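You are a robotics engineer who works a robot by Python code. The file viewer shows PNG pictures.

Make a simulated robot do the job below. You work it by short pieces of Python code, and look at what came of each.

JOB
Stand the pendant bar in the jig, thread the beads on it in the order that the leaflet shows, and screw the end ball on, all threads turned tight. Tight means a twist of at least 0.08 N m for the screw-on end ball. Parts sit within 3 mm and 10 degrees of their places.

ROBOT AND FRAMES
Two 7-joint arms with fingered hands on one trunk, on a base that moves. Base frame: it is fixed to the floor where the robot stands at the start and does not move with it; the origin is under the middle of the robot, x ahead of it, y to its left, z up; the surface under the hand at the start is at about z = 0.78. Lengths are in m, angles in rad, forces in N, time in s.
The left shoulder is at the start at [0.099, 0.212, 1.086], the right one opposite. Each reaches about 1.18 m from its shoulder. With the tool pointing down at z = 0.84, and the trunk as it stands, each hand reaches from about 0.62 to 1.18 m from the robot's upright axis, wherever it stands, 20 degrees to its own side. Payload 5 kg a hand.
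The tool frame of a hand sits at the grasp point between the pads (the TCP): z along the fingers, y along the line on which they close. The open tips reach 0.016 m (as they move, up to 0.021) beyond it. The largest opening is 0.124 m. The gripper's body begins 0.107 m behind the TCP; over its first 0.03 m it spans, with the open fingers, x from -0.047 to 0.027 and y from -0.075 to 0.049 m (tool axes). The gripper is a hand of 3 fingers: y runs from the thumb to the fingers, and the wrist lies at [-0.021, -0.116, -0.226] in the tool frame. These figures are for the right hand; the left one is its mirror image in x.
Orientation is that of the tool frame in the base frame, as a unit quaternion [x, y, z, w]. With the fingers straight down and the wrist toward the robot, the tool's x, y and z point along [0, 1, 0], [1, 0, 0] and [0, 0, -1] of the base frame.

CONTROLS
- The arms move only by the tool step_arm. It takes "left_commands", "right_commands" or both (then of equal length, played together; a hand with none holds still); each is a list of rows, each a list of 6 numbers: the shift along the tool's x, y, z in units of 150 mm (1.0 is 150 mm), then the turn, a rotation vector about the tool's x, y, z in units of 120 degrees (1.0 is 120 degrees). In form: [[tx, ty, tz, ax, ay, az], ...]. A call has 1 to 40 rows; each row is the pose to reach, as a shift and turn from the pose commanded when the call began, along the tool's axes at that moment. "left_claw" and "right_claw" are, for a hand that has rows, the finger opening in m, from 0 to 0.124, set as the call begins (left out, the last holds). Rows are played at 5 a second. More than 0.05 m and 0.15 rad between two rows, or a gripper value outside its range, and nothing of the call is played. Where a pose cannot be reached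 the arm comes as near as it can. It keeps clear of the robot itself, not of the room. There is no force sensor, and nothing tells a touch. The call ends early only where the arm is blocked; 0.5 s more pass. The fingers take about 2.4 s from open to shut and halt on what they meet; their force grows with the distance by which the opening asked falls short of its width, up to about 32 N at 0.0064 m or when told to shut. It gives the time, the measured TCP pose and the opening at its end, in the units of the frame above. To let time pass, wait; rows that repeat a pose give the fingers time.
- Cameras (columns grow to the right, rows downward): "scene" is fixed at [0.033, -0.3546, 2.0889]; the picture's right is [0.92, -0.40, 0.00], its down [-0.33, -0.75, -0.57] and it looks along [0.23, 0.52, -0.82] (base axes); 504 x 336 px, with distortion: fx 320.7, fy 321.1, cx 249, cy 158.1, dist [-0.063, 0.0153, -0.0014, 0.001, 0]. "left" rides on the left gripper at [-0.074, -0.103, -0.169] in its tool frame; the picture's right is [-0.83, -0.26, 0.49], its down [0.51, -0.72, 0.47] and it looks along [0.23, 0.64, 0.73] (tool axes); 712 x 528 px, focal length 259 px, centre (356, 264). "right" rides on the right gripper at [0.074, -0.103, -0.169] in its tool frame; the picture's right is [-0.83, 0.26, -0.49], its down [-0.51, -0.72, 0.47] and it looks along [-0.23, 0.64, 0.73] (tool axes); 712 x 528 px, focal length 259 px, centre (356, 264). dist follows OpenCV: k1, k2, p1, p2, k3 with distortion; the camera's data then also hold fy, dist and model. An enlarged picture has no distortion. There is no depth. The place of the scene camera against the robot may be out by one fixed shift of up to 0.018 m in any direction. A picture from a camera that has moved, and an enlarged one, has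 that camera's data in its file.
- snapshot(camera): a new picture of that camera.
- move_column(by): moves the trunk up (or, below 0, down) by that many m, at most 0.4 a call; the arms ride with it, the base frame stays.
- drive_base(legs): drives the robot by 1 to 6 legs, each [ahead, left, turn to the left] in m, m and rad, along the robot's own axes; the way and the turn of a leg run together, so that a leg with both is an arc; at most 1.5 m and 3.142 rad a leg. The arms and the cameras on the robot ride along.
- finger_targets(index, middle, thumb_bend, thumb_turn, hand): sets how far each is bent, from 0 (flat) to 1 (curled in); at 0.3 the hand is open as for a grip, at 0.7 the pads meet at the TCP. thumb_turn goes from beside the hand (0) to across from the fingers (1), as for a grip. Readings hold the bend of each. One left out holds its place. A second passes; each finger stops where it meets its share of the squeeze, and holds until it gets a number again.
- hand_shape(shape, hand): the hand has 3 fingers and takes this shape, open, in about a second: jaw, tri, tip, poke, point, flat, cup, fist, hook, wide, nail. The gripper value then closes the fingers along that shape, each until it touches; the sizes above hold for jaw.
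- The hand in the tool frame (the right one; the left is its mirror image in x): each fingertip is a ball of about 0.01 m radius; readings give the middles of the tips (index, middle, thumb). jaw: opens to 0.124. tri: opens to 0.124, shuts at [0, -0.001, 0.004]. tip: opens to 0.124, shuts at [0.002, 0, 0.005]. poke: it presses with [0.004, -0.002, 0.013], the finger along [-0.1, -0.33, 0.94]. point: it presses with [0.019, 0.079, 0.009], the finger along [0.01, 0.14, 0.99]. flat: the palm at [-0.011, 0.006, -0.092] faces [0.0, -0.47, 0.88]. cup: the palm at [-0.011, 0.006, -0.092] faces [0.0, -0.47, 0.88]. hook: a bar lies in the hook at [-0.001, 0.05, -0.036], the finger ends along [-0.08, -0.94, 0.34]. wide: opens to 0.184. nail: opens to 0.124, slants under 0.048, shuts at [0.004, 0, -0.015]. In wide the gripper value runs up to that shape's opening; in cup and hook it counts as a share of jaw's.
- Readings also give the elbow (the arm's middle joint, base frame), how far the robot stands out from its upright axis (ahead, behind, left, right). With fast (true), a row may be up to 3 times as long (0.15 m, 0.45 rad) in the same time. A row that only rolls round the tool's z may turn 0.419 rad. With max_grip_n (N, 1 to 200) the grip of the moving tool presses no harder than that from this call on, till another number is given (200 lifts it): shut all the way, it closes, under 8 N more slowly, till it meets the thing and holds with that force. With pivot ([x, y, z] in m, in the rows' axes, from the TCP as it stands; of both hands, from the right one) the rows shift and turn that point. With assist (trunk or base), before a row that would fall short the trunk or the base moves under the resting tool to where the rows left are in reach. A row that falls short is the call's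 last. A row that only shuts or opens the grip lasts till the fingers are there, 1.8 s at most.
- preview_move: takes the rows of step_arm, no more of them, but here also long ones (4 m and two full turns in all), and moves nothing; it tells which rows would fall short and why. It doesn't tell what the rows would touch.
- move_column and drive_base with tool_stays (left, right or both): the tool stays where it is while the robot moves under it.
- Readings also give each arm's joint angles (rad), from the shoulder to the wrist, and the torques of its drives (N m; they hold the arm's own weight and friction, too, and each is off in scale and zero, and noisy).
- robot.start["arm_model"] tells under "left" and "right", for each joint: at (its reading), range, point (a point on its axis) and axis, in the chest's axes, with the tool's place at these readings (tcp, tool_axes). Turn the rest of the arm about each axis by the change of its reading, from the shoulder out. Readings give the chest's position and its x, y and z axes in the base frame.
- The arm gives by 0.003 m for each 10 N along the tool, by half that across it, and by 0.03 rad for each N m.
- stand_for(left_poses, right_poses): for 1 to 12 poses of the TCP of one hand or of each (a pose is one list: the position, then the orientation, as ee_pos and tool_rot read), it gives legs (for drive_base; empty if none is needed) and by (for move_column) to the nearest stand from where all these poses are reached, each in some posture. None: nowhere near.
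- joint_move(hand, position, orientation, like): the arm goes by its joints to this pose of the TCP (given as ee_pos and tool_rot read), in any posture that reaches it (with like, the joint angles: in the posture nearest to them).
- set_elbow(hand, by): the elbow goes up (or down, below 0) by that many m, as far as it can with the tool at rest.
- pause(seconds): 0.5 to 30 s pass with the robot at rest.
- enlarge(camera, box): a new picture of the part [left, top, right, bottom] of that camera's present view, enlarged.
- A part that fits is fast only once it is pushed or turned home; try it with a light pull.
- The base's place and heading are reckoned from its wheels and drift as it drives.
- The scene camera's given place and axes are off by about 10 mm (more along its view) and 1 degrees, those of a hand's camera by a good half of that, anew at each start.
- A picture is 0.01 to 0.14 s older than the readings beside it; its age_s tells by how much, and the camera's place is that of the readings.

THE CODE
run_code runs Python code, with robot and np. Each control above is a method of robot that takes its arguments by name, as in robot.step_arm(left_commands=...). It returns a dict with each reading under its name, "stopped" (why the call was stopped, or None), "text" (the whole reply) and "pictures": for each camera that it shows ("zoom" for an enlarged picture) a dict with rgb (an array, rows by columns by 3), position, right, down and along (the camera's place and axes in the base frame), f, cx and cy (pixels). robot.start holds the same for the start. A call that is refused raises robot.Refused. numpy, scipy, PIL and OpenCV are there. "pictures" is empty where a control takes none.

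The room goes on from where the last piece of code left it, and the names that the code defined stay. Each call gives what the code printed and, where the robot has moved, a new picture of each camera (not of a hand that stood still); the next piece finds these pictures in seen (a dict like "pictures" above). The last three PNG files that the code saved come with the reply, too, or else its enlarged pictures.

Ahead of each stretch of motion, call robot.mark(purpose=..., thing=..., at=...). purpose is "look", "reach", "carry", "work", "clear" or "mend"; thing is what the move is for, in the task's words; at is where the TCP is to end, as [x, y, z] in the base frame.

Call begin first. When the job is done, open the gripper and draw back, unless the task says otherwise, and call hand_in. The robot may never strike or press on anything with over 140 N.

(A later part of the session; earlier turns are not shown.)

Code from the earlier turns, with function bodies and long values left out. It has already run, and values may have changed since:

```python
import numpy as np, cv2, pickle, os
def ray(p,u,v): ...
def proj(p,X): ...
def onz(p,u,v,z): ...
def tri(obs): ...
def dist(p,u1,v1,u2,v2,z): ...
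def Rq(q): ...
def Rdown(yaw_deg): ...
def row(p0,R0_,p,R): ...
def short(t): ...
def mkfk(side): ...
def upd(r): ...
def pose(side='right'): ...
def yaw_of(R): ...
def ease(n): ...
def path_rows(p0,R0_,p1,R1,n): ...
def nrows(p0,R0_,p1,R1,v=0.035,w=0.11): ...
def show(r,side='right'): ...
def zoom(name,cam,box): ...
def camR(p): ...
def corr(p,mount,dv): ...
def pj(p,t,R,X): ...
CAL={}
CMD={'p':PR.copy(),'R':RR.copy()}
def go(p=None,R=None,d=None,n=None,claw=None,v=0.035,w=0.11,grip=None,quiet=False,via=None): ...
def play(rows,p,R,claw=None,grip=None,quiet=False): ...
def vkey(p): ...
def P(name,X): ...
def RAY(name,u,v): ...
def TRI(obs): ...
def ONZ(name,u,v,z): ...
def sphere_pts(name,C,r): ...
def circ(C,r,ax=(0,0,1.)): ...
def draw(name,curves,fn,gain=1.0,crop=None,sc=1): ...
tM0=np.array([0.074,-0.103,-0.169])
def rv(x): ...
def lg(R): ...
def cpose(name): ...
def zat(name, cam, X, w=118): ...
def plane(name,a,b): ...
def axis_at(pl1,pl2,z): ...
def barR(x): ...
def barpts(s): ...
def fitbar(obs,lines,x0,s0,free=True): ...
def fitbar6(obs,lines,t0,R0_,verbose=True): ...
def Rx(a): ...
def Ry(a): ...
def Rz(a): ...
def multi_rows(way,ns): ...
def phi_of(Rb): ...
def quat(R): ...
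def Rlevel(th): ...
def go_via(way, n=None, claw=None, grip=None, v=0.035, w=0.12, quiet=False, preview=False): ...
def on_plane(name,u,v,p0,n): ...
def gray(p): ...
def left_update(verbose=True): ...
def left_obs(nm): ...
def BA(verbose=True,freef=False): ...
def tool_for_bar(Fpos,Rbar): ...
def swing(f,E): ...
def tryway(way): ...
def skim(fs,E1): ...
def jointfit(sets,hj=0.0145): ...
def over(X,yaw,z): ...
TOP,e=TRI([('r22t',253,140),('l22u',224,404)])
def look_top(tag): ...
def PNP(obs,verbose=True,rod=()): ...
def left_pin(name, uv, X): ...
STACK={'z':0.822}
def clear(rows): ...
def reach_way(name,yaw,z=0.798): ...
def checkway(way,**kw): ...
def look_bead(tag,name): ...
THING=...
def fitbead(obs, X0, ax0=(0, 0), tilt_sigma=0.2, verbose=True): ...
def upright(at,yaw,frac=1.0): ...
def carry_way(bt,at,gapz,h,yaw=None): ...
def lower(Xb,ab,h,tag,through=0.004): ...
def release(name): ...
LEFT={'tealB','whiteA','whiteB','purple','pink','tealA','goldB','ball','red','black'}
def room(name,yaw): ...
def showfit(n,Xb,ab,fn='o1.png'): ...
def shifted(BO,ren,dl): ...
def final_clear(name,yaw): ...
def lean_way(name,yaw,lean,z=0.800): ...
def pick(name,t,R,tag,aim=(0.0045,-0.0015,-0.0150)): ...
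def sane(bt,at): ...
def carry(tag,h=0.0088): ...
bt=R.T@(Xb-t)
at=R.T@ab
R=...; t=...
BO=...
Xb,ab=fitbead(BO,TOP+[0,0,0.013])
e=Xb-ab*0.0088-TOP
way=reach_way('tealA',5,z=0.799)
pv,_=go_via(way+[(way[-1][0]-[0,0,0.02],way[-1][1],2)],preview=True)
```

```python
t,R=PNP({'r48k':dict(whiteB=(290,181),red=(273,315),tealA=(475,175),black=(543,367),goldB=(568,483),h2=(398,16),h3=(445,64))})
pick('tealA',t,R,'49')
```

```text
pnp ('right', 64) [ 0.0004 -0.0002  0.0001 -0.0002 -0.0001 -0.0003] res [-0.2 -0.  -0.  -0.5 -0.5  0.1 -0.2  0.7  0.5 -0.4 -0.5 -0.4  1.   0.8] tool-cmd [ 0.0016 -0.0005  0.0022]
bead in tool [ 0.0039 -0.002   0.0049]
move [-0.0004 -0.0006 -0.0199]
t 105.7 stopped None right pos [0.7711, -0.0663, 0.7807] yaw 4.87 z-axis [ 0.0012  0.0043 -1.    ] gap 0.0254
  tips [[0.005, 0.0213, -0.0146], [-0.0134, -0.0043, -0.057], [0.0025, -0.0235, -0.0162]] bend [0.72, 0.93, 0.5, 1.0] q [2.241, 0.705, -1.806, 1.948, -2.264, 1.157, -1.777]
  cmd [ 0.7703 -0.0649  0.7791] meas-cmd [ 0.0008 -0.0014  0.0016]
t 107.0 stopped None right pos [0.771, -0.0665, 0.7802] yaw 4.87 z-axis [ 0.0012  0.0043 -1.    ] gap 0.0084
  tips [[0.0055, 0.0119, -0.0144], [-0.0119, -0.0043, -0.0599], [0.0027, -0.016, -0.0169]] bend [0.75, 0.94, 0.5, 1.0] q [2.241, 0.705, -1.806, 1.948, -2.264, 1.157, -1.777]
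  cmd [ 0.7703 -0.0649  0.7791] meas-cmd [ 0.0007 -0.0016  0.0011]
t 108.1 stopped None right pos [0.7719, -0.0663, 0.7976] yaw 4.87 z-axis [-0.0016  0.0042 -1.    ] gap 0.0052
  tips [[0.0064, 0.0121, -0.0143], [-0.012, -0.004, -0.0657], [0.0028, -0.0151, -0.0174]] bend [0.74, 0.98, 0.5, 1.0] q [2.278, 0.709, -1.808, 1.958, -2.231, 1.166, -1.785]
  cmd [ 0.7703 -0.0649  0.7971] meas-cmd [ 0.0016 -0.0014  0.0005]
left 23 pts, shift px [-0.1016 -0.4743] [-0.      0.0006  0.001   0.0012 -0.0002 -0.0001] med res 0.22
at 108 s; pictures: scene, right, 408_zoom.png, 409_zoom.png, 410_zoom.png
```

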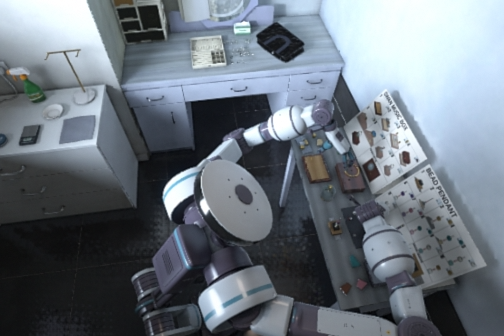

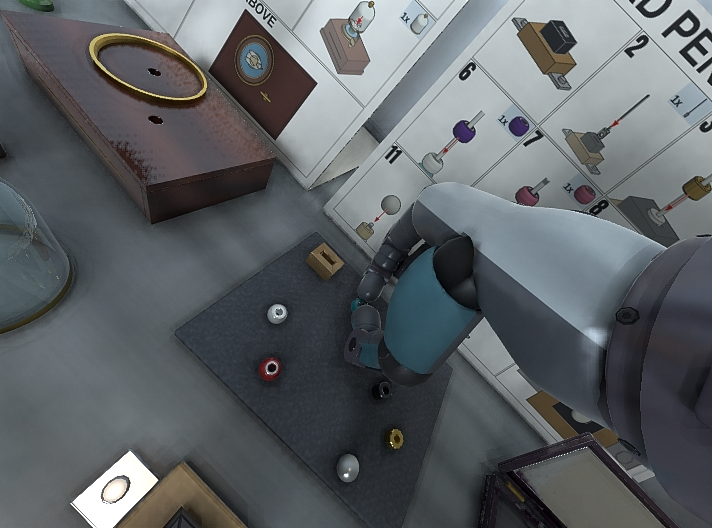

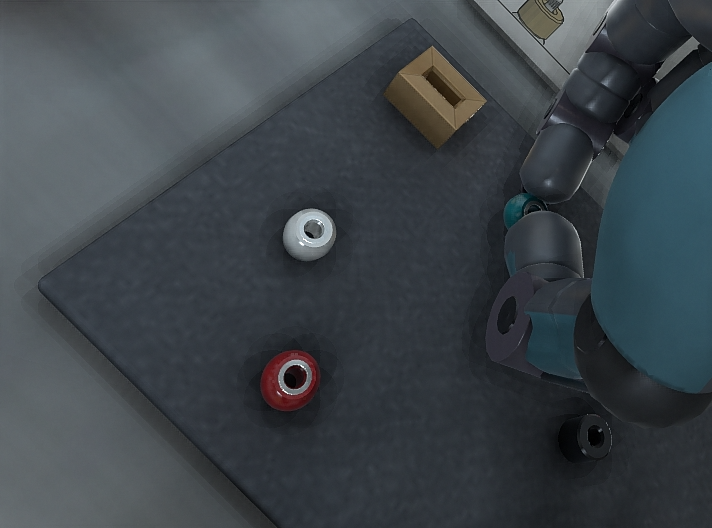

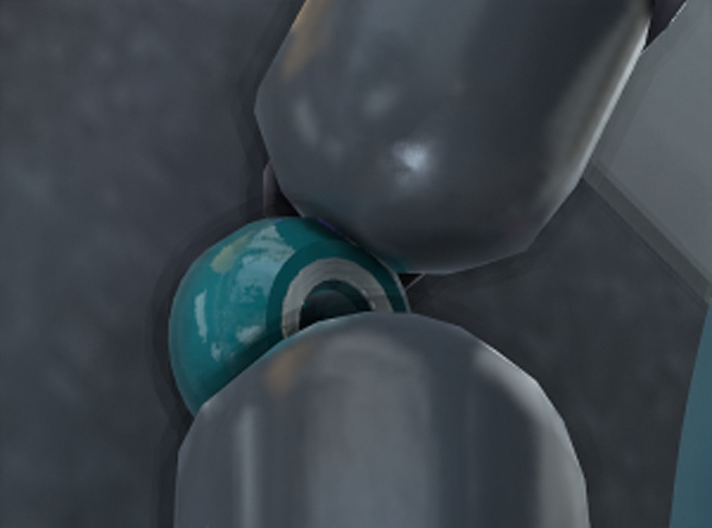

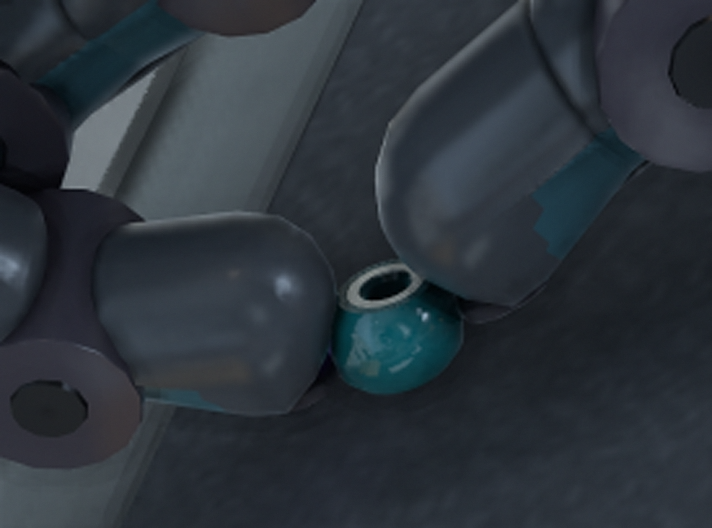

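```python
t,R=PNP({'r49k':dict(whiteB=(314,229),red=(295,376),black=(595,436),h2=(432,46),h3=(486,101))})
BO=[('r49t',0.0041,0,[(282,325),(289,288),(310,265),(336,258),(368,270),(390,300)]),('r49t',0.0027,0,[(299,322),(309,292),(333,281),(360,292),(374,308)]),('r49t',-0.0068,0.0044,[(168,340),(182,284),(224,238),(278,216),(190,412),(410,308)]),
('l49t',0.0041,0,[(346,296),(366,273),(400,263),(420,280),(398,300),(365,309)]),('l49t',0,0,[(385,286)]),('l49t',-0.0068,0.0044,[(332,345),(345,380),(385,395),(430,380),(458,348),(463,318)])]
Xb,ab=fitbead(BO,CAL['X']['tealA']+[0,0,0.016]);bt=R.T@(Xb-t);at=R.T@ab;print('in tool',bt,'axis',at,'tilt',np.degrees(np.arccos(-at[2])))
carry('50')
```

```text
pnp ('right', 67) [-0.0001 -0.0001  0.0004  0.      0.     -0.0012] res [-0.6 -0.7  0.1 -0.1 -0.   0.4  0.3  0.4  0.3  0.1] tool-cmd [ 0.0007 -0.0008 -0.0001]
res [-0.1 -0.3 -1.3 -1.4 -0.3  0.3  1.1  0.8 -0.5 -0.5  0.9  1.7  0.8 -0.2  0.4  2.5  1.2  1.   0.9  0.4 -2.1 -0.1  1.   1.2 -0.4 -0.1  1.5 -0.4 -1.5 -0.5 -0.5]
in tool [ 0.0054 -0.0028 -0.012 ] axis [-0.2062 -0.1591 -0.9655] tilt 15.096310197151269
11 every row is in reach 
 bar mm [74. 73. 72. 68. 60. 43. 25. 21. 20. 17. 14.] 
 leaflet mm 28.0
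t 110.7 stopped None right pos [0.6146, -0.0402, 0.8919] yaw 3.71 z-axis [-0.14   -0.2162 -0.9663] gap 0.0045
  tips [[0.0064, 0.0121, -0.0143], [-0.012, -0.004, -0.0657], [0.0027, -0.0153, -0.0161]] bend [0.75, 0.98, 0.5, 1.0] q [2.491, 0.607, -1.77, 2.21, -1.899, 1.557, -1.684]
  cmd [ 0.6146 -0.0389  0.8908] meas-cmd [-0.     -0.0013  0.0011]
left 23 pts, shift px [-0.6591 -0.0435] [-0.0004  0.0002  0.0005  0.0006  0.0004  0.0011] med res 0.13
at 111 s; pictures: scene, right, 415_zoom.png, 416_zoom.png, 417_zoom.png
```

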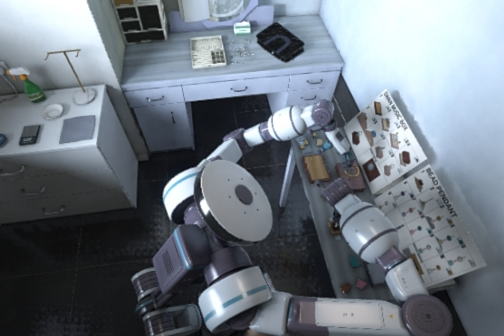

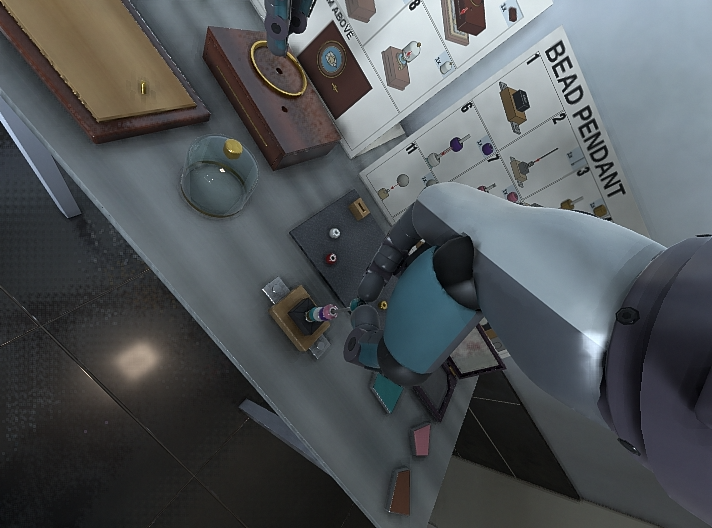

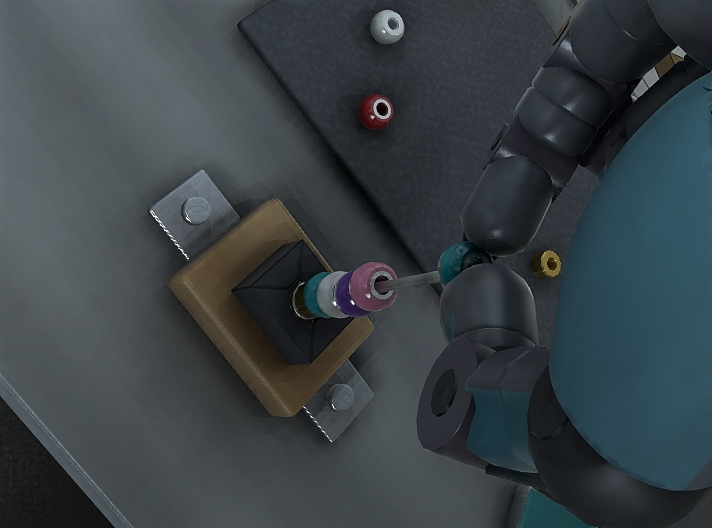

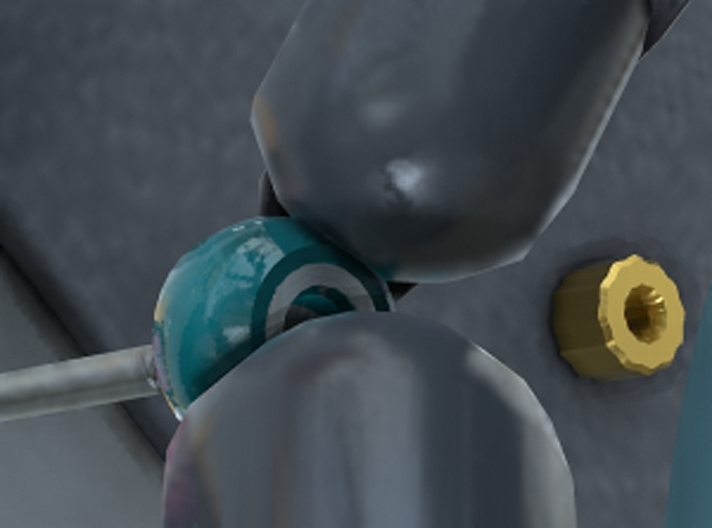

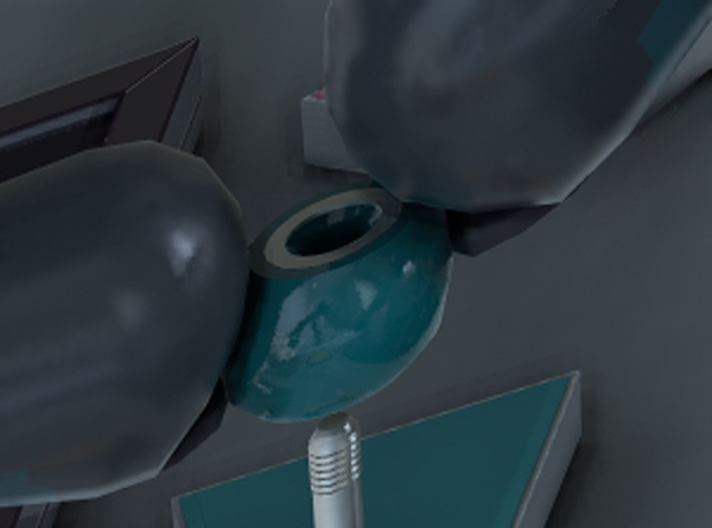

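```python
t,R=PNP({'r50k':dict(j1=(249,287),j2=(301,238),j4=(311,362),red=(382,108),whiteB=(393,23),goldB=(550,264))},rod=[('r50t',0,397),('r50t',148,370)])
left_pin('l50t',(335,421),TOP)
BO=[('r50t',0.0041,0,[(265,335),(273,296),(294,272),(322,263),(352,274),(376,305)]),('r50t',0.0027,0,[(283,328),(293,297),(317,285),(342,295),(356,312)]),('r50t',-0.0068,0.0044,[(153,340),(166,280),(208,237),(262,216),(178,415),(395,308)]),
('l50t',0.0041,0,[(264,254),(288,220),(328,197),(368,188),(399,206),(375,238),(332,262),(286,268)]),('l50t',0,0,[(333,229)]),('l50t',-0.0068,0.0044,[(228,395),(452,260),(444,310),(420,355),(248,416)])]
Xb,ab=fitbead(BO,TOP+[0,0,0.013]);e=Xb-ab*0.0088-TOP;print('in tool',R.T@(Xb-t),'axis',ab,'bottom - top',e)
if np.linalg.norm(e[:2])<0.0013 and ab[2]>0.993: lower(Xb,ab,0.0088,'51',through=0.003)
```

```text
pnp ('right', 68) [-0.0001 -0.0005  0.0013 -0.0025  0.0003  0.0002] res [ 0.5 -0.4  1.1  1.4 -1.6  2.1 -0.1  0.4 -0.3 -0.3  1.1 -0.7  0.2  0.3] tool-cmd [ 0.001  -0.0009  0.0008]
left pin px [0.5725 3.5661]
res [-0.7 -0.9 -1.4 -0.8  0.2  1.6  0.2  1.   0.5  0.1  0.9  0.3  0.9 -0.   0.8  0.8  2.5 -1.4 -0.2  0.7  0.4 -1.1  0.4  1.3  0.  -1.  -0.3  0.8  1.1  1.6  1.4
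  0.9]
in tool [ 0.0062 -0.0036 -0.0116] axis [-0.0579 -0.0407  0.9975] bottom - top [0.0001 0.001  0.004 ]
move [ 0.     -0.0009 -0.0157]
t 111.9 stopped None right pos [0.6148, -0.04, 0.8745] yaw 3.71 z-axis [-0.14   -0.2162 -0.9663] gap 0.0045
  tips [[0.0064, 0.0121, -0.0143], [-0.012, -0.004, -0.0657], [0.0027, -0.0153, -0.0161]] bend [0.75, 0.98, 0.5, 1.0] q [2.468, 0.607, -1.784, 2.215, -1.93, 1.55, -1.672]
  cmd [ 0.6147 -0.0398  0.875 ] meas-cmd [ 0.0001 -0.0002 -0.0005]
at 112 s; pictures: scene, right, 420_zoom.png, 421_zoom.png
```

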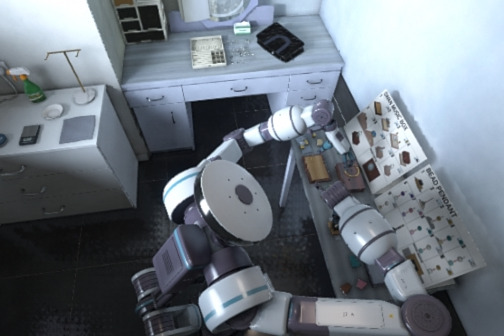

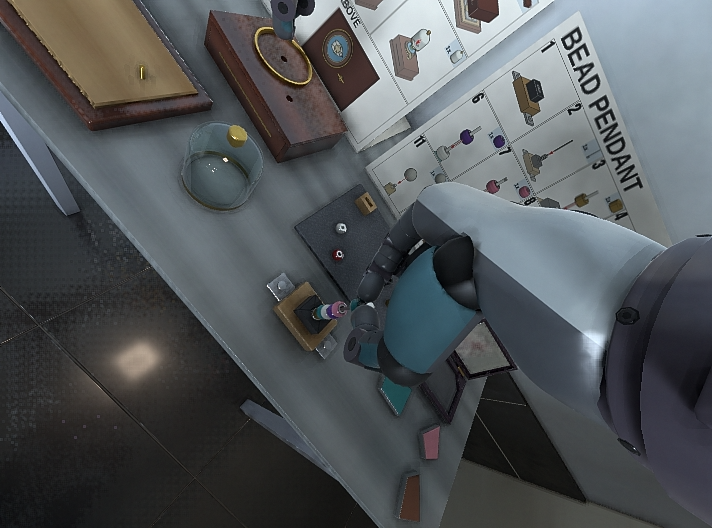

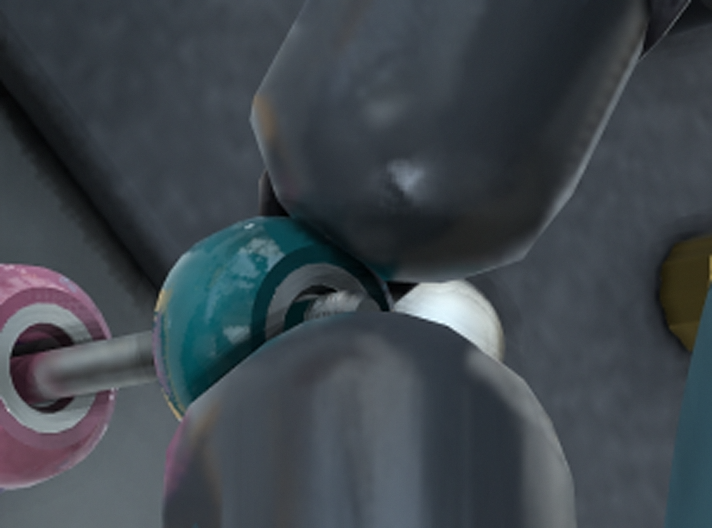

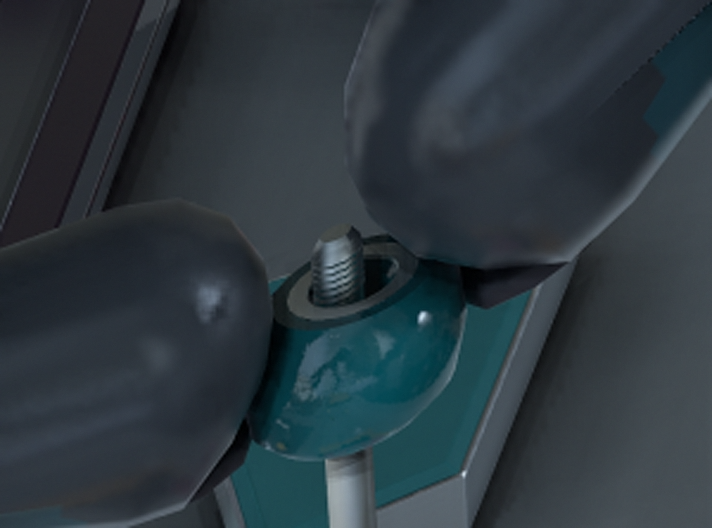

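```python
release('tealA')
zoom('l52t','left',[450,45,590,160])
for y in (-25,-18,-10): print(y,room('whiteB',y),'leaflet',final_clear('whiteB',y))
way=reach_way('whiteB',-18,z=0.798)
pv,_=go_via(way+[(way[-1][0]-[0,0,0.02],way[-1][1],2)],preview=True);print(short(pv['text']))
print('camera at',way[-1][0]+way[-1][1]@tM0)
if 'would fall short' not in pv['text'] and checkway(way):
    robot.mark(purpose='reach',thing='white bead',at=[float(way[-1][0][0]),float(way[-1][0][1]),0.781])
    r=go_via(way);left_update()
    zoom('r52k','right',[260,240,450,420]);zat('l52b','left',CAL['X']['whiteB']+[0,0,0.008],w=90)
    draw('l52t',[],'o1.png',gain=1.3);draw('r52k',[],'o2.png');draw('l52b',[],'o3.png',gain=1.4)
```

```text
t 113.3 stopped None right pos [0.6149, -0.04, 0.8749] yaw 3.72 z-axis [-0.1385 -0.2175 -0.9662] gap 0.023
  tips [[0.0046, 0.022, -0.0141], [-0.0124, -0.0039, -0.0563], [0.0033, -0.0225, -0.0162]] bend [0.72, 0.93, 0.5, 1.0] q [2.47, 0.607, -1.784, 2.215, -1.93, 1.548, -1.672]
  cmd [ 0.6147 -0.0398  0.875 ] meas-cmd [ 0.0002 -0.0002 -0.0001]
-25 [(9, 'h4'), (11, 'red'), (18, 'h1')] leaflet 53
-18 [(8, 'red'), (9, 'h4'), (13, 'h1')] leaflet 53
-10 [(3, 'red'), (8, 'h4'), (10, 'h1')] leaflet 54
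every row is in reach
camera at [0.6564 0.0907 0.967 ]
9 every row is in reach 
 bar mm [ 9. 17. 15. 23. 39. 50. 49. 44. 41.] 
 leaflet mm 62.0
t 115.5 stopped None right pos [0.734, -0.0123, 0.7996] yaw -17.98 z-axis [ 0.0028 -0.0004 -1.    ] gap 0.023
  tips [[0.0046, 0.022, -0.0141], [-0.0124, -0.0039, -0.0563], [0.0033, -0.0225, -0.0162]] bend [0.72, 0.93, 0.5, 1.0] q [2.33, 0.522, -1.843, 1.991, -2.194, 1.497, -1.274]
  cmd [ 0.7315 -0.0115  0.798 ] meas-cmd [ 0.0025 -0.0008  0.0016]
left 18 pts, shift px [ 1.5986 -0.1738] [ 0.0002  0.0004  0.0006  0.0002 -0.0002  0.0006] med res 0.18
at 116 s; pictures: scene, right, o1.png, o2.png, o3.png
```

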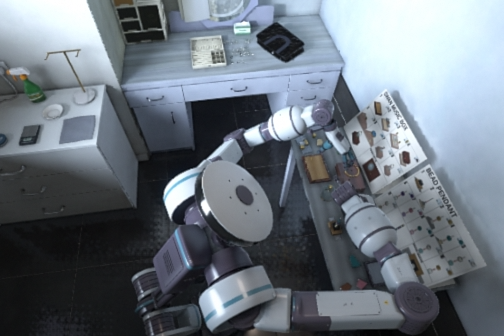

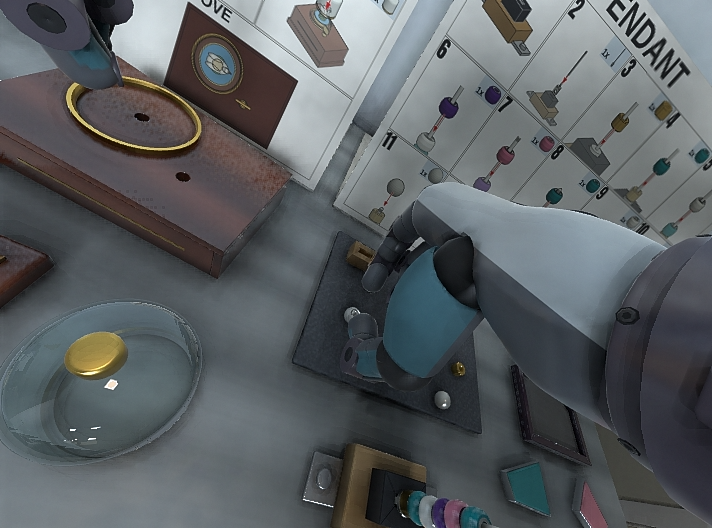

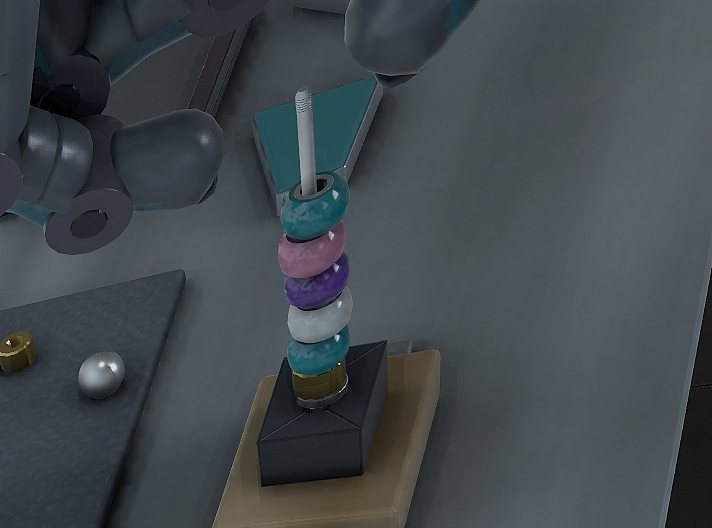

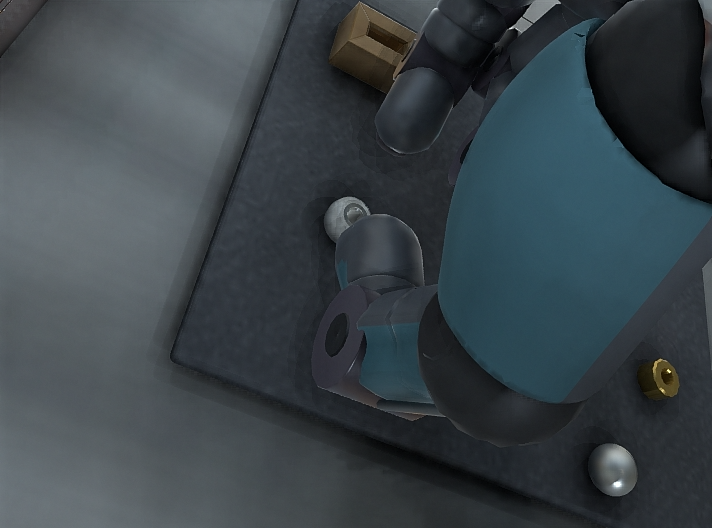

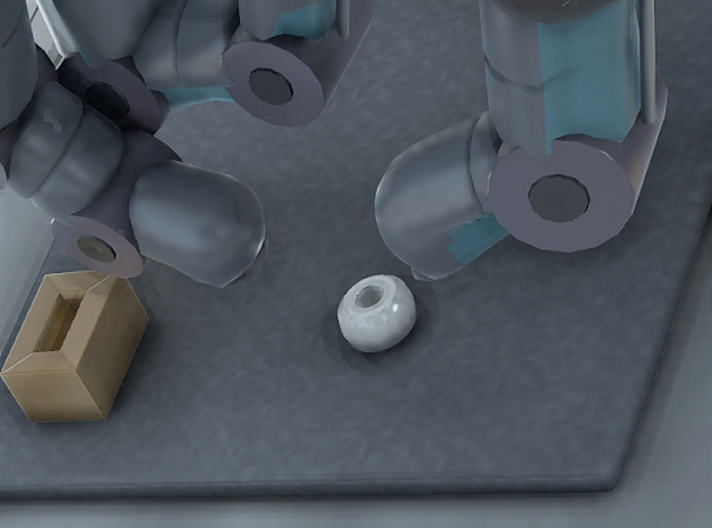

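```python
t,R=PNP({'r52k':dict(whiteB=(353,214),goldB=(665,377),ball=(613,470),h2=(359,2))})
for nm,uv,xo in (('DIP',(97,250),0.0155),('DIP rim a',(140,268),0.0155),('DIP rim b',(110,277),0.0155),('DIP rim c',(70,258),0.0155),('DIP rim d',(52,225),0.0155)):
    X=on_plane('l52b',*uv,t+R[:,0]*xo,R[:,0]);print(nm,R.T@(X-t))
b=R.T@(CAL['X']['whiteB']-t);d=R@(b-np.array([0.0038,-0.0015,-0.015]))
print('bead',b,'holder corners in the tool at the grip',[R.T@(CAL['X'][h]-t-d) for h in ('h4','h1','h3')])
```

```text
pnp ('right', 71) [ 0.0003 -0.0004  0.001  -0.0006 -0.0008  0.0006] res [ 1.2  1.   1.3  0.1 -1.6 -0.4 -0.8 -1. ] tool-cmd [ 0.0028 -0.002   0.0015]
DIP [ 0.0155  0.0398 -0.0215]
DIP rim a [ 0.0155  0.0325 -0.0166]
DIP rim b [ 0.0155  0.0403 -0.0145]
DIP rim c [ 0.0155  0.0469 -0.0197]
DIP rim d [ 0.0155  0.0467 -0.0282]
bead [ 0.0045 -0.0033  0.0031] holder corners in the tool at the grip [array([ 0.0002,  0.0526, -0.0199]), array([ 0.0256,  0.0508, -0.0201]), array([ 0.0014,  0.0706, -0.0195])]
at 116 s; pictures: none, as the robot has not moved
```

```python
def pick(name,t,R,tag,aim=(0.0038,-0.0015,-0.0150),claw=None,box=[195,225,395,425]):
    b=R.T@(CAL['X'][name]-t);print('bead in tool',b)
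    d=R@(b-np.array(aim));print('move',d)
    if np.linalg.norm(d[:2])>0.004: print('too far off');return
    go(d=d,n=3,claw=claw);go(n=1,claw=0.0,grip=5)
    robot.mark(purpose='carry',thing=THING[name],at=[0.616,-0.036,0.87])
    go(d=[0,0,0.018],n=3)
    left_update();Xb=CAL['X'][name]+[0,0,0.016]
    zoom('r%sk'%tag,'right',box);zoom('r%st'%tag,'right',[339,283,389,320]);zat('l%st'%tag,'left',Xb,w=45)
pick('whiteB',t,R,'53',aim=(0.0038,-0.0010,-0.0148),claw=0.019,box=[270,230,480,430])
```

```text
bead in tool [ 0.0045 -0.0033  0.0031]
move [-0.0019  0.0014 -0.018 ]
t 116.6 stopped None right pos [0.7324, -0.0112, 0.7819] yaw -17.98 z-axis [ 0.0044  0.0007 -1.    ] gap 0.0188
  tips [[0.0048, 0.02, -0.0137], [-0.0125, -0.0045, -0.0564], [0.0025, -0.0211, -0.0159]] bend [0.72, 0.93, 0.5, 1.0] q [2.306, 0.517, -1.855, 1.99, -2.22, 1.491, -1.257]
  cmd [ 0.7296 -0.0101  0.78  ] meas-cmd [ 0.0028 -0.0011  0.0019]
t 117.9 stopped None right pos [0.7322, -0.0112, 0.7823] yaw -17.98 z-axis [ 0.0044  0.0007 -1.    ] gap 0.0058
  tips [[0.0056, 0.0118, -0.0144], [-0.0129, -0.003, -0.0629], [0.0027, -0.0148, -0.0157]] bend [0.74, 0.96, 0.5, 1.0] q [2.307, 0.517, -1.855, 1.99, -2.22, 1.491, -1.257]
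  cmd [ 0.7296 -0.0101  0.78  ] meas-cmd [ 0.0026 -0.0011  0.0023]
t 119.0 stopped None right pos [0.7284, -0.011, 0.7992] yaw -17.98 z-axis [ 0.0044  0.0007 -1.    ] gap 0.0059
  tips [[0.0056, 0.0118, -0.0144], [-0.0135, -0.0035, -0.066], [0.0027, -0.0148, -0.0157]] bend [0.74, 0.98, 0.5, 1.0] q [2.327, 0.52, -1.838, 1.998, -2.196, 1.504, -1.269]
  cmd [ 0.7296 -0.0101  0.798 ] meas-cmd [-0.0012 -0.0009  0.0012]
left 14 pts, shift px [-0.5274  0.137 ] [-0.0001  0.0001 -0.0001 -0.0004 -0.0005 -0.0007] med res 0.19
at 119 s; pictures: scene, right, 436_zoom.png, 437_zoom.png, 438_zoom.png
```

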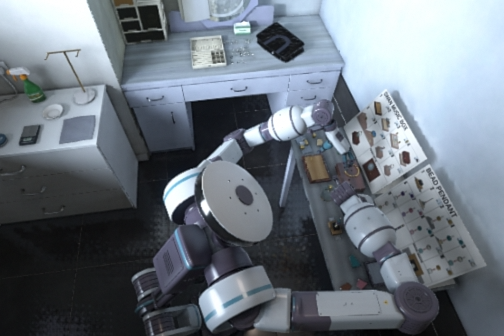

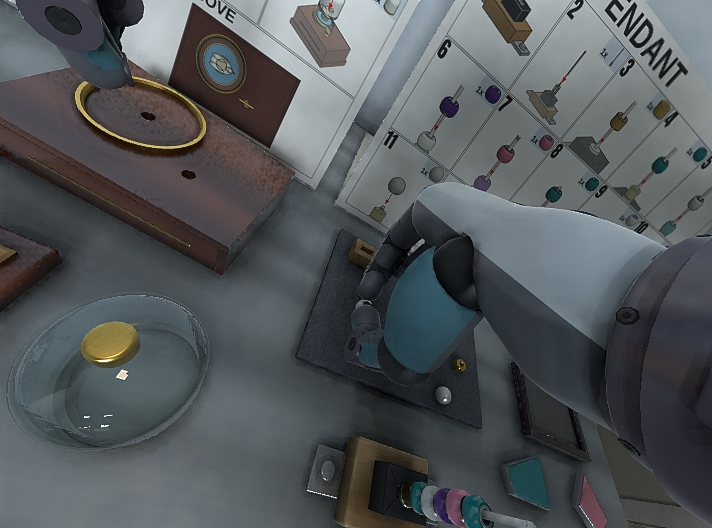

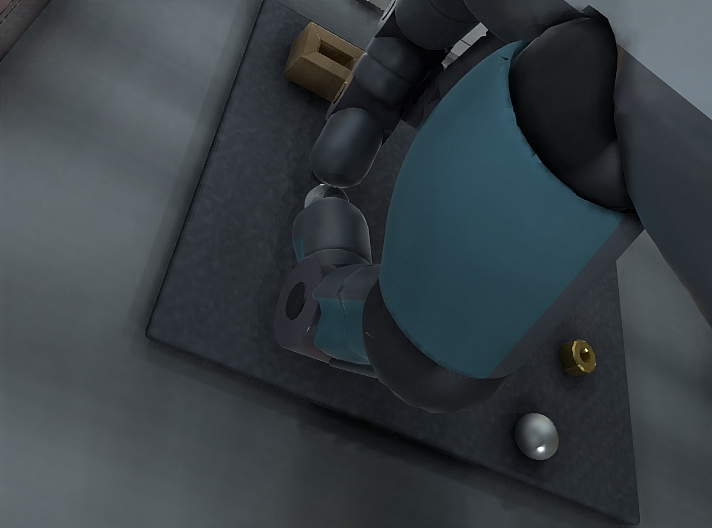

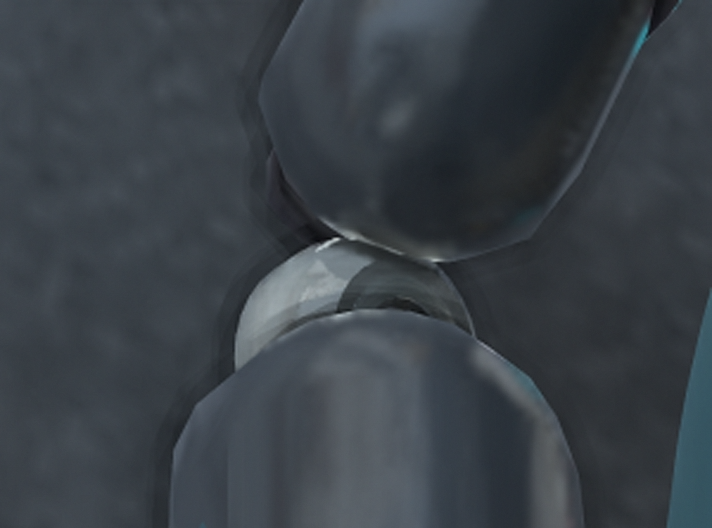

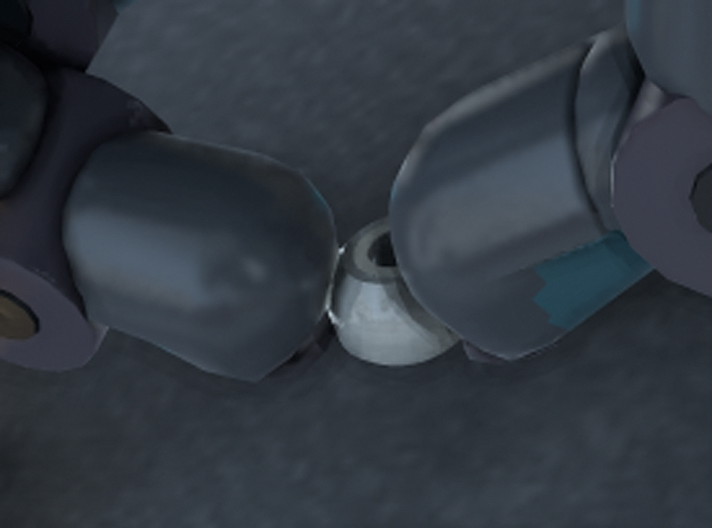

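```python
t,R=PNP({'r53k':dict(goldB=(584,355),ball=(537,437),h2=(310,21))})
BO=[('r53t',0.0051,0,[(338,310),(355,275),(385,260)]),('r53t',0.0041,0,[(353,305),(370,282),(397,275),(425,285),(447,315)]),('r53t',0.0027,0,[(375,305),(395,294),(420,305)]),('r53t',-0.0068,0.0044,[(235,360),(245,305),(285,260),(335,238),(465,305),(476,335)]),
('l53t',0.0051,0,[(343,258),(360,232),(385,218),(355,276),(385,281)]),('l53t',0.0027,0,[(369,255),(378,238),(380,266)]),('l53t',-0.0068,0.0044,[(330,305),(345,347),(390,366),(430,358),(458,338)])]
Xb,ab=fitbead(BO,t+R@[0.002,-0.002,-0.013]);bt=R.T@(Xb-t);at=R.T@ab;print('in tool',bt,'centre',bt-at*0.0044,'axis',at,'tilt',np.degrees(np.arccos(-at[2])))
showfit('l53t',Xb,ab);showfit('r53t',Xb,ab,'o2.png')
```

```text
pnp ('right', 74) [ 0.     -0.0007  0.0005 -0.0008 -0.0001 -0.0003] res [ 0.9  0.4 -0.5 -0.5 -0.   0.1] tool-cmd [ 0.0011 -0.0012  0.0013]
res [-0.8 -0.4 -1.4  0.2  0.3 -0.6 -0.6 -1.3  1.8  1.9  0.5  0.2  0.8 -0.3  0.2  1.3  1.8 -0.8 -0.8 -0.1 -0.1 -0.1 -0.2 -0.1  0.7 -0.6  0.8 -0.3 -0.8 -0.5]
in tool [ 0.0017 -0.0024 -0.0129] centre [ 0.0026 -0.0018 -0.0086] axis [-0.1996 -0.1312 -0.9711] tilt 13.81829948221772
at 119 s; pictures: o1.png, o2.png
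```

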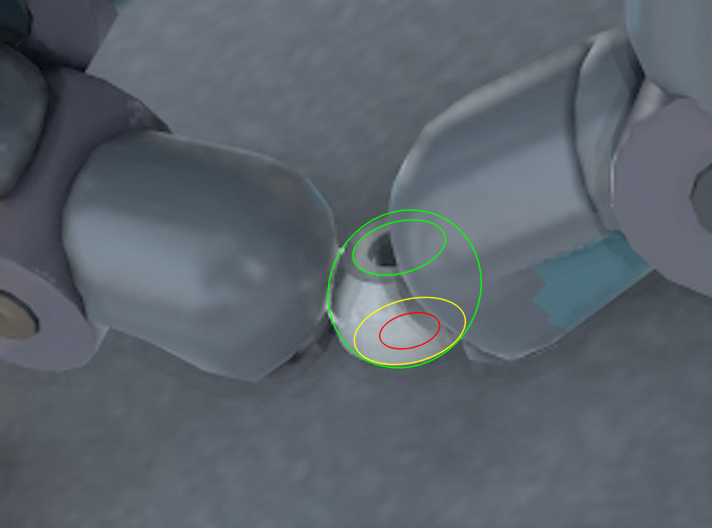

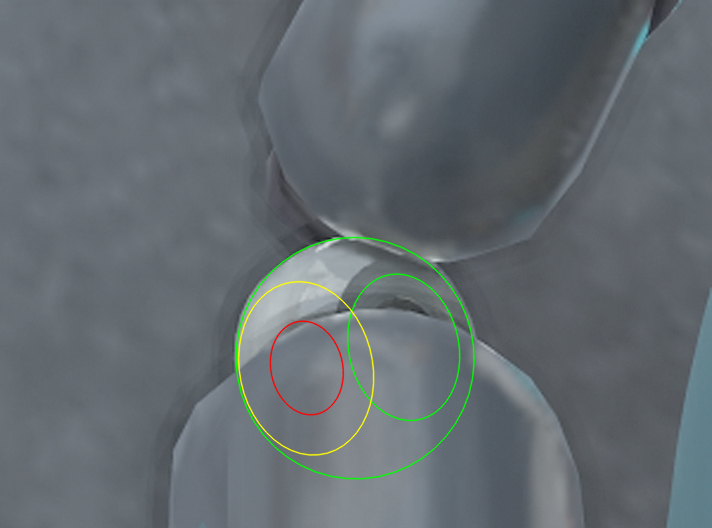

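```python
carry('54')
```

```text
11 every row is in reach 
 bar mm [41. 47. 55. 62. 60. 47. 27. 19. 19. 16. 14.] 
 leaflet mm 67.0
t 121.6 stopped None right pos [0.6134, -0.0349, 0.8881] yaw 4.22 z-axis [-0.1146 -0.2073 -0.9715] gap 0.0058
  tips [[0.0056, 0.0118, -0.0144], [-0.0133, -0.004, -0.0654], [0.0027, -0.0148, -0.0157]] bend [0.74, 0.97, 0.5, 1.0] q [2.478, 0.607, -1.763, 2.227, -1.936, 1.56, -1.663]
  cmd [ 0.6141 -0.0354  0.8892] meas-cmd [-0.0007  0.0005 -0.0011]
left 20 pts, shift px [-0.436  -0.0287] [-0.0002  0.0002  0.0002  0.0002  0.0009  0.0012] med res 0.18
at 122 s; pictures: scene, right, 443_zoom.png, 444_zoom.png, 445_zoom.png
```

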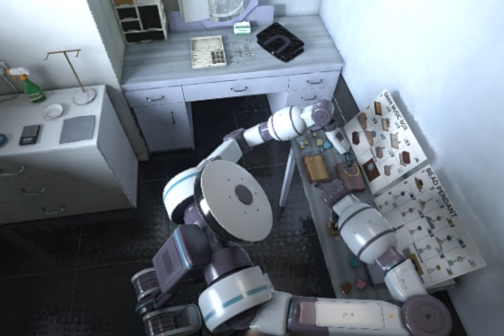

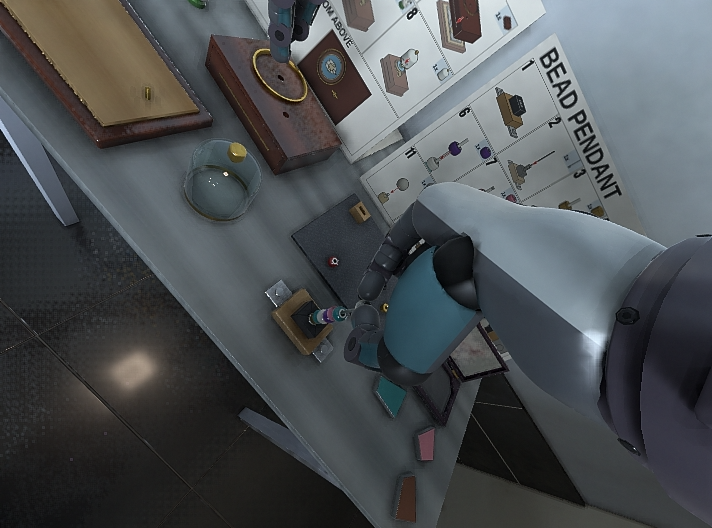

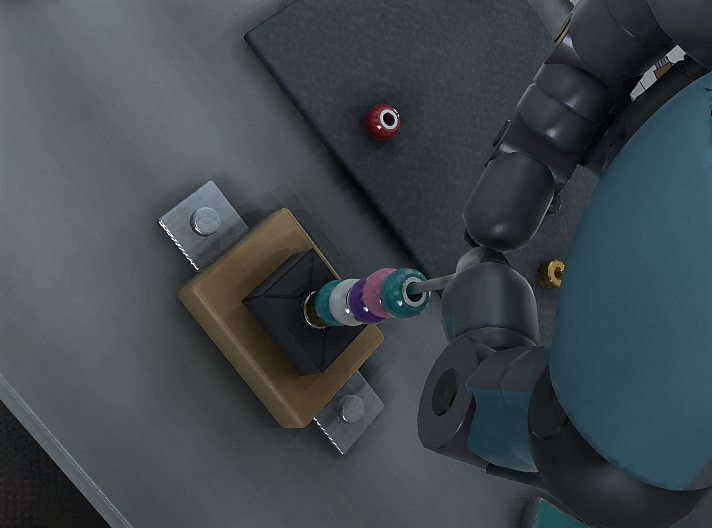

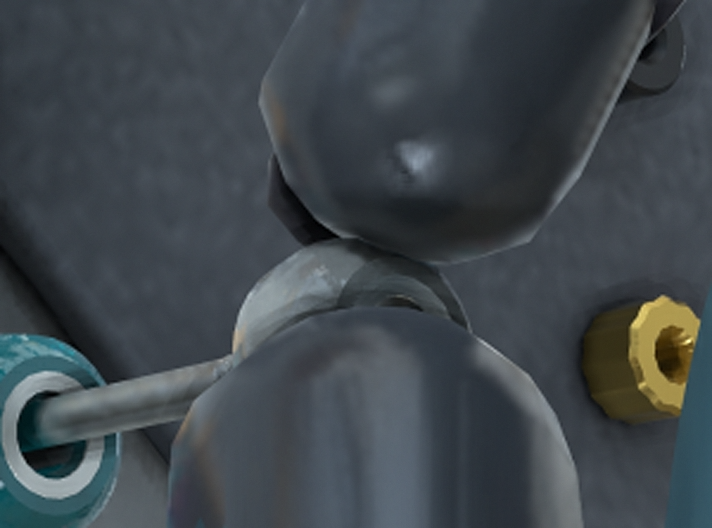

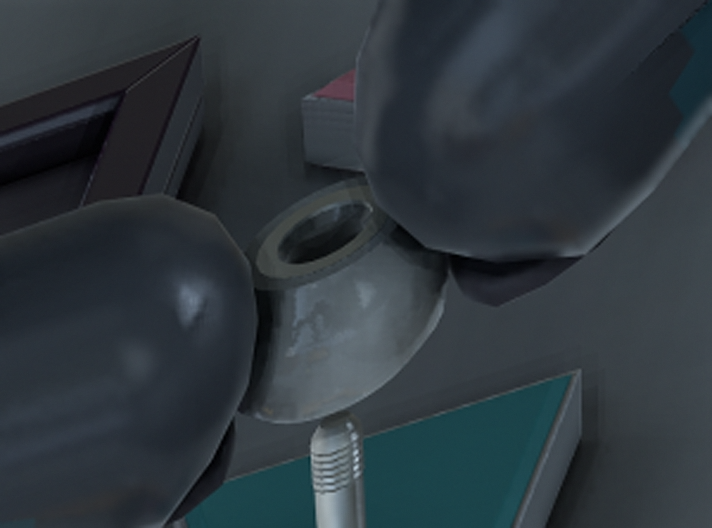

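```python
t,R=PNP({'r54k':dict(j1=(259,297),j2=(311,247),j4=(322,372),red=(389,118))},rod=[('r54t',50,420),('r54t',185,391)])
left_pin('l54t',(337,419),TOP)
BO=[('r54t',0.0051,0,[(336,308),(353,274),(384,259)]),('r54t',0.0041,0,[(351,304),(368,281),(395,274),(423,284),(445,314)]),('r54t',-0.0068,0.0044,[(232,352),(243,304),(283,259),(335,238),(461,305),(472,335)]),
('l54t',0.0041,0,[(259,262),(280,226),(320,198),(355,189),(386,208),(365,238),(322,268),(278,278)]),('l54t',0,0,[(324,233)]),('l54t',-0.0068,0.0044,[(236,408),(447,265),(441,315),(416,358),(258,420)])]
Xb,ab=fitbead(BO,TOP+[0,0,0.013]);e=Xb-ab*0.0088-TOP;print('in tool',R.T@(Xb-t),'axis',ab,'bottom - top',e)
if np.linalg.norm(e[:2])<0.0013 and ab[2]>0.993: lower(Xb,ab,0.0088,'55',through=0.003)
```

```text
pnp ('right', 75) [ 0.0006  0.0004 -0.0001 -0.0002  0.0006  0.    ] res [ 1.1 -1.2  0.9  1.2 -1.2  1.9 -0.6 -0.2 -0.   0.4] tool-cmd [ 0.0011 -0.0018 -0.0008]
left pin px [0.3886 3.3232]
res [-0.4 -0.4 -1.1  0.4  0.4 -0.2  0.2 -0.4 -0.2  0.5  0.1  0.5  1.3  1.7 -2.5 -0.1  1.1 -0.1 -2.2 -0.6  0.9  0.1 -0.7 -0.2  1.2  0.3  1.7  1.4  0.5]
in tool [ 0.0021 -0.0028 -0.0134] axis [ 0.0399 -0.0119  0.9991] bottom - top [-0.0001 -0.0004  0.0033]
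move [ 0.      0.0004 -0.0151]
t 123.0 stopped None right pos [0.6144, -0.036, 0.8746] yaw 4.22 z-axis [-0.1146 -0.2073 -0.9715] gap 0.0059
  tips [[0.0056, 0.0118, -0.0144], [-0.0133, -0.004, -0.0654], [0.0027, -0.0148, -0.0157]] bend [0.74, 0.97, 0.5, 1.0] q [2.461, 0.604, -1.778, 2.231, -1.962, 1.553, -1.649]
  cmd [ 0.6141 -0.035   0.8741] meas-cmd [ 0.0003 -0.001   0.0005]
at 123 s; pictures: scene, right, 448_zoom.png, 449_zoom.png
```

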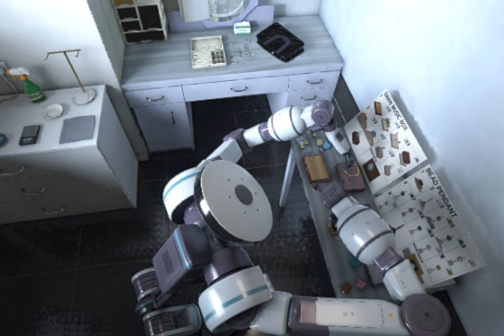

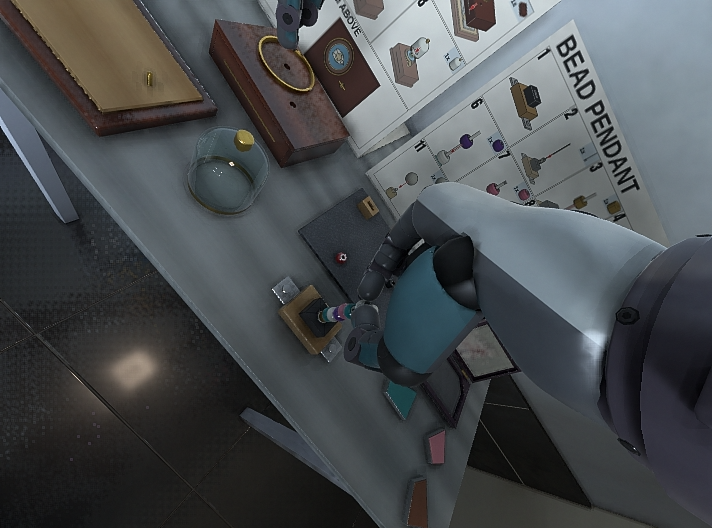

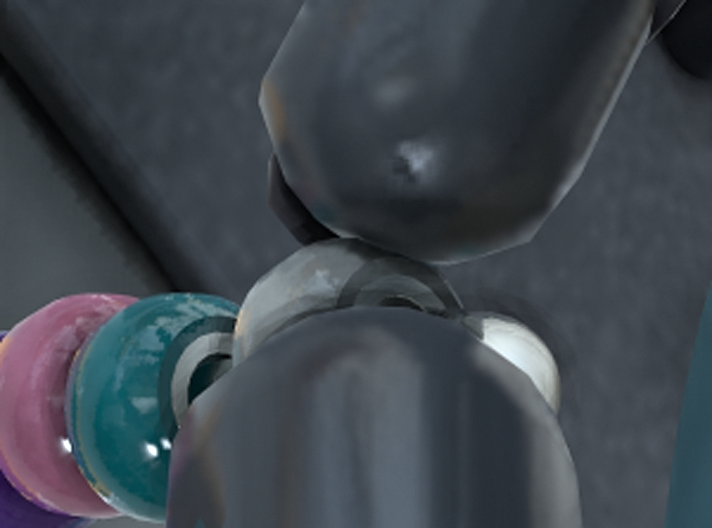

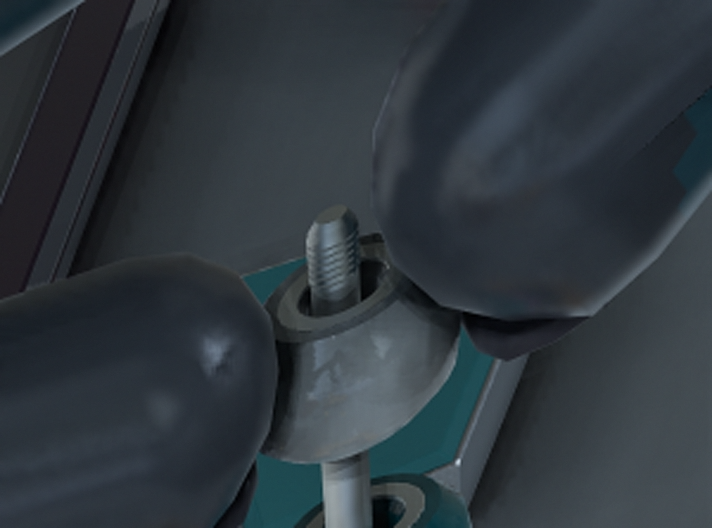

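```python
robot.mark(purpose='clear',thing='white bead',at=[float(x) for x in CMD['p']])
go(n=1,claw=0.021);STACK['z']+=0.009;LEFT.discard('whiteB')
zoom('l56t','left',[450,45,590,160])
for y in (-16,-10,-5,0): print(y,room('goldB',y))
way=reach_way('goldB',-9,z=0.799)
pv,_=go_via(way+[(way[-1][0]-[0,0,0.02],way[-1][1],2)],preview=True);print(short(pv['text']))
if 'would fall short' not in pv['text'] and checkway(way):
    robot.mark(purpose='reach',thing='gold bead',at=[float(way[-1][0][0]),float(way[-1][0][1]),0.781])
    r=go_via(way);left_update()
    zoom('r56k','right',[200,200,400,400]);zat('l56b','left',CAL['X']['goldB']+[0,0,0.008],w=90);zoom('l56u','left',[485,48,535,85])
    draw('l56t',[],'o1.png',gain=1.3);draw('r56k',[],'o2.png');draw('l56b',[],'o3.png',gain=1.4)
```

```text
t 124.2 stopped None right pos [0.6143, -0.036, 0.8751] yaw 4.23 z-axis [-0.1133 -0.2059 -0.972 ] gap 0.0203
  tips [[0.0049, 0.0211, -0.014], [-0.0135, -0.0037, -0.057], [0.003, -0.0206, -0.0158]] bend [0.72, 0.93, 0.5, 1.0] q [2.461, 0.604, -1.778, 2.229, -1.963, 1.553, -1.649]
  cmd [ 0.6141 -0.035   0.8741] meas-cmd [ 0.0002 -0.001   0.001 ]
-16 [(2, 'ball'), (8, 'black'), (80, 'red')]
-10 [(6, 'ball'), (6, 'black'), (83, 'red')]
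-5 [(4, 'black'), (9, 'ball'), (84, 'red')]
0 [(2, 'black'), (11, 'ball'), (84, 'red')]
every row is in reach
8 every row is in reach 
 bar mm [ 9. 17. 18. 41. 58. 65. 61. 60.] 
 leaflet mm 65.0
t 126.3 stopped None right pos [0.6974, -0.1313, 0.801] yaw -9.08 z-axis [-0.0026  0.003  -1.    ] gap 0.0205
  tips [[0.0049, 0.0211, -0.014], [-0.0135, -0.0037, -0.057], [0.003, -0.0206, -0.0158]] bend [0.72, 0.93, 0.5, 1.0] q [2.299, 0.84, -1.843, 2.173, -2.285, 1.36, -1.515]
  cmd [ 0.6987 -0.1296  0.799 ] meas-cmd [-0.0013 -0.0017  0.002 ]
left 23 pts, shift px [-0.3301 -0.0432] [-0.0004  0.0002  0.0007  0.0009 -0.0004  0.0008] med res 0.13
at 126 s; pictures: scene, right, o1.png, o2.png, o3.png
```

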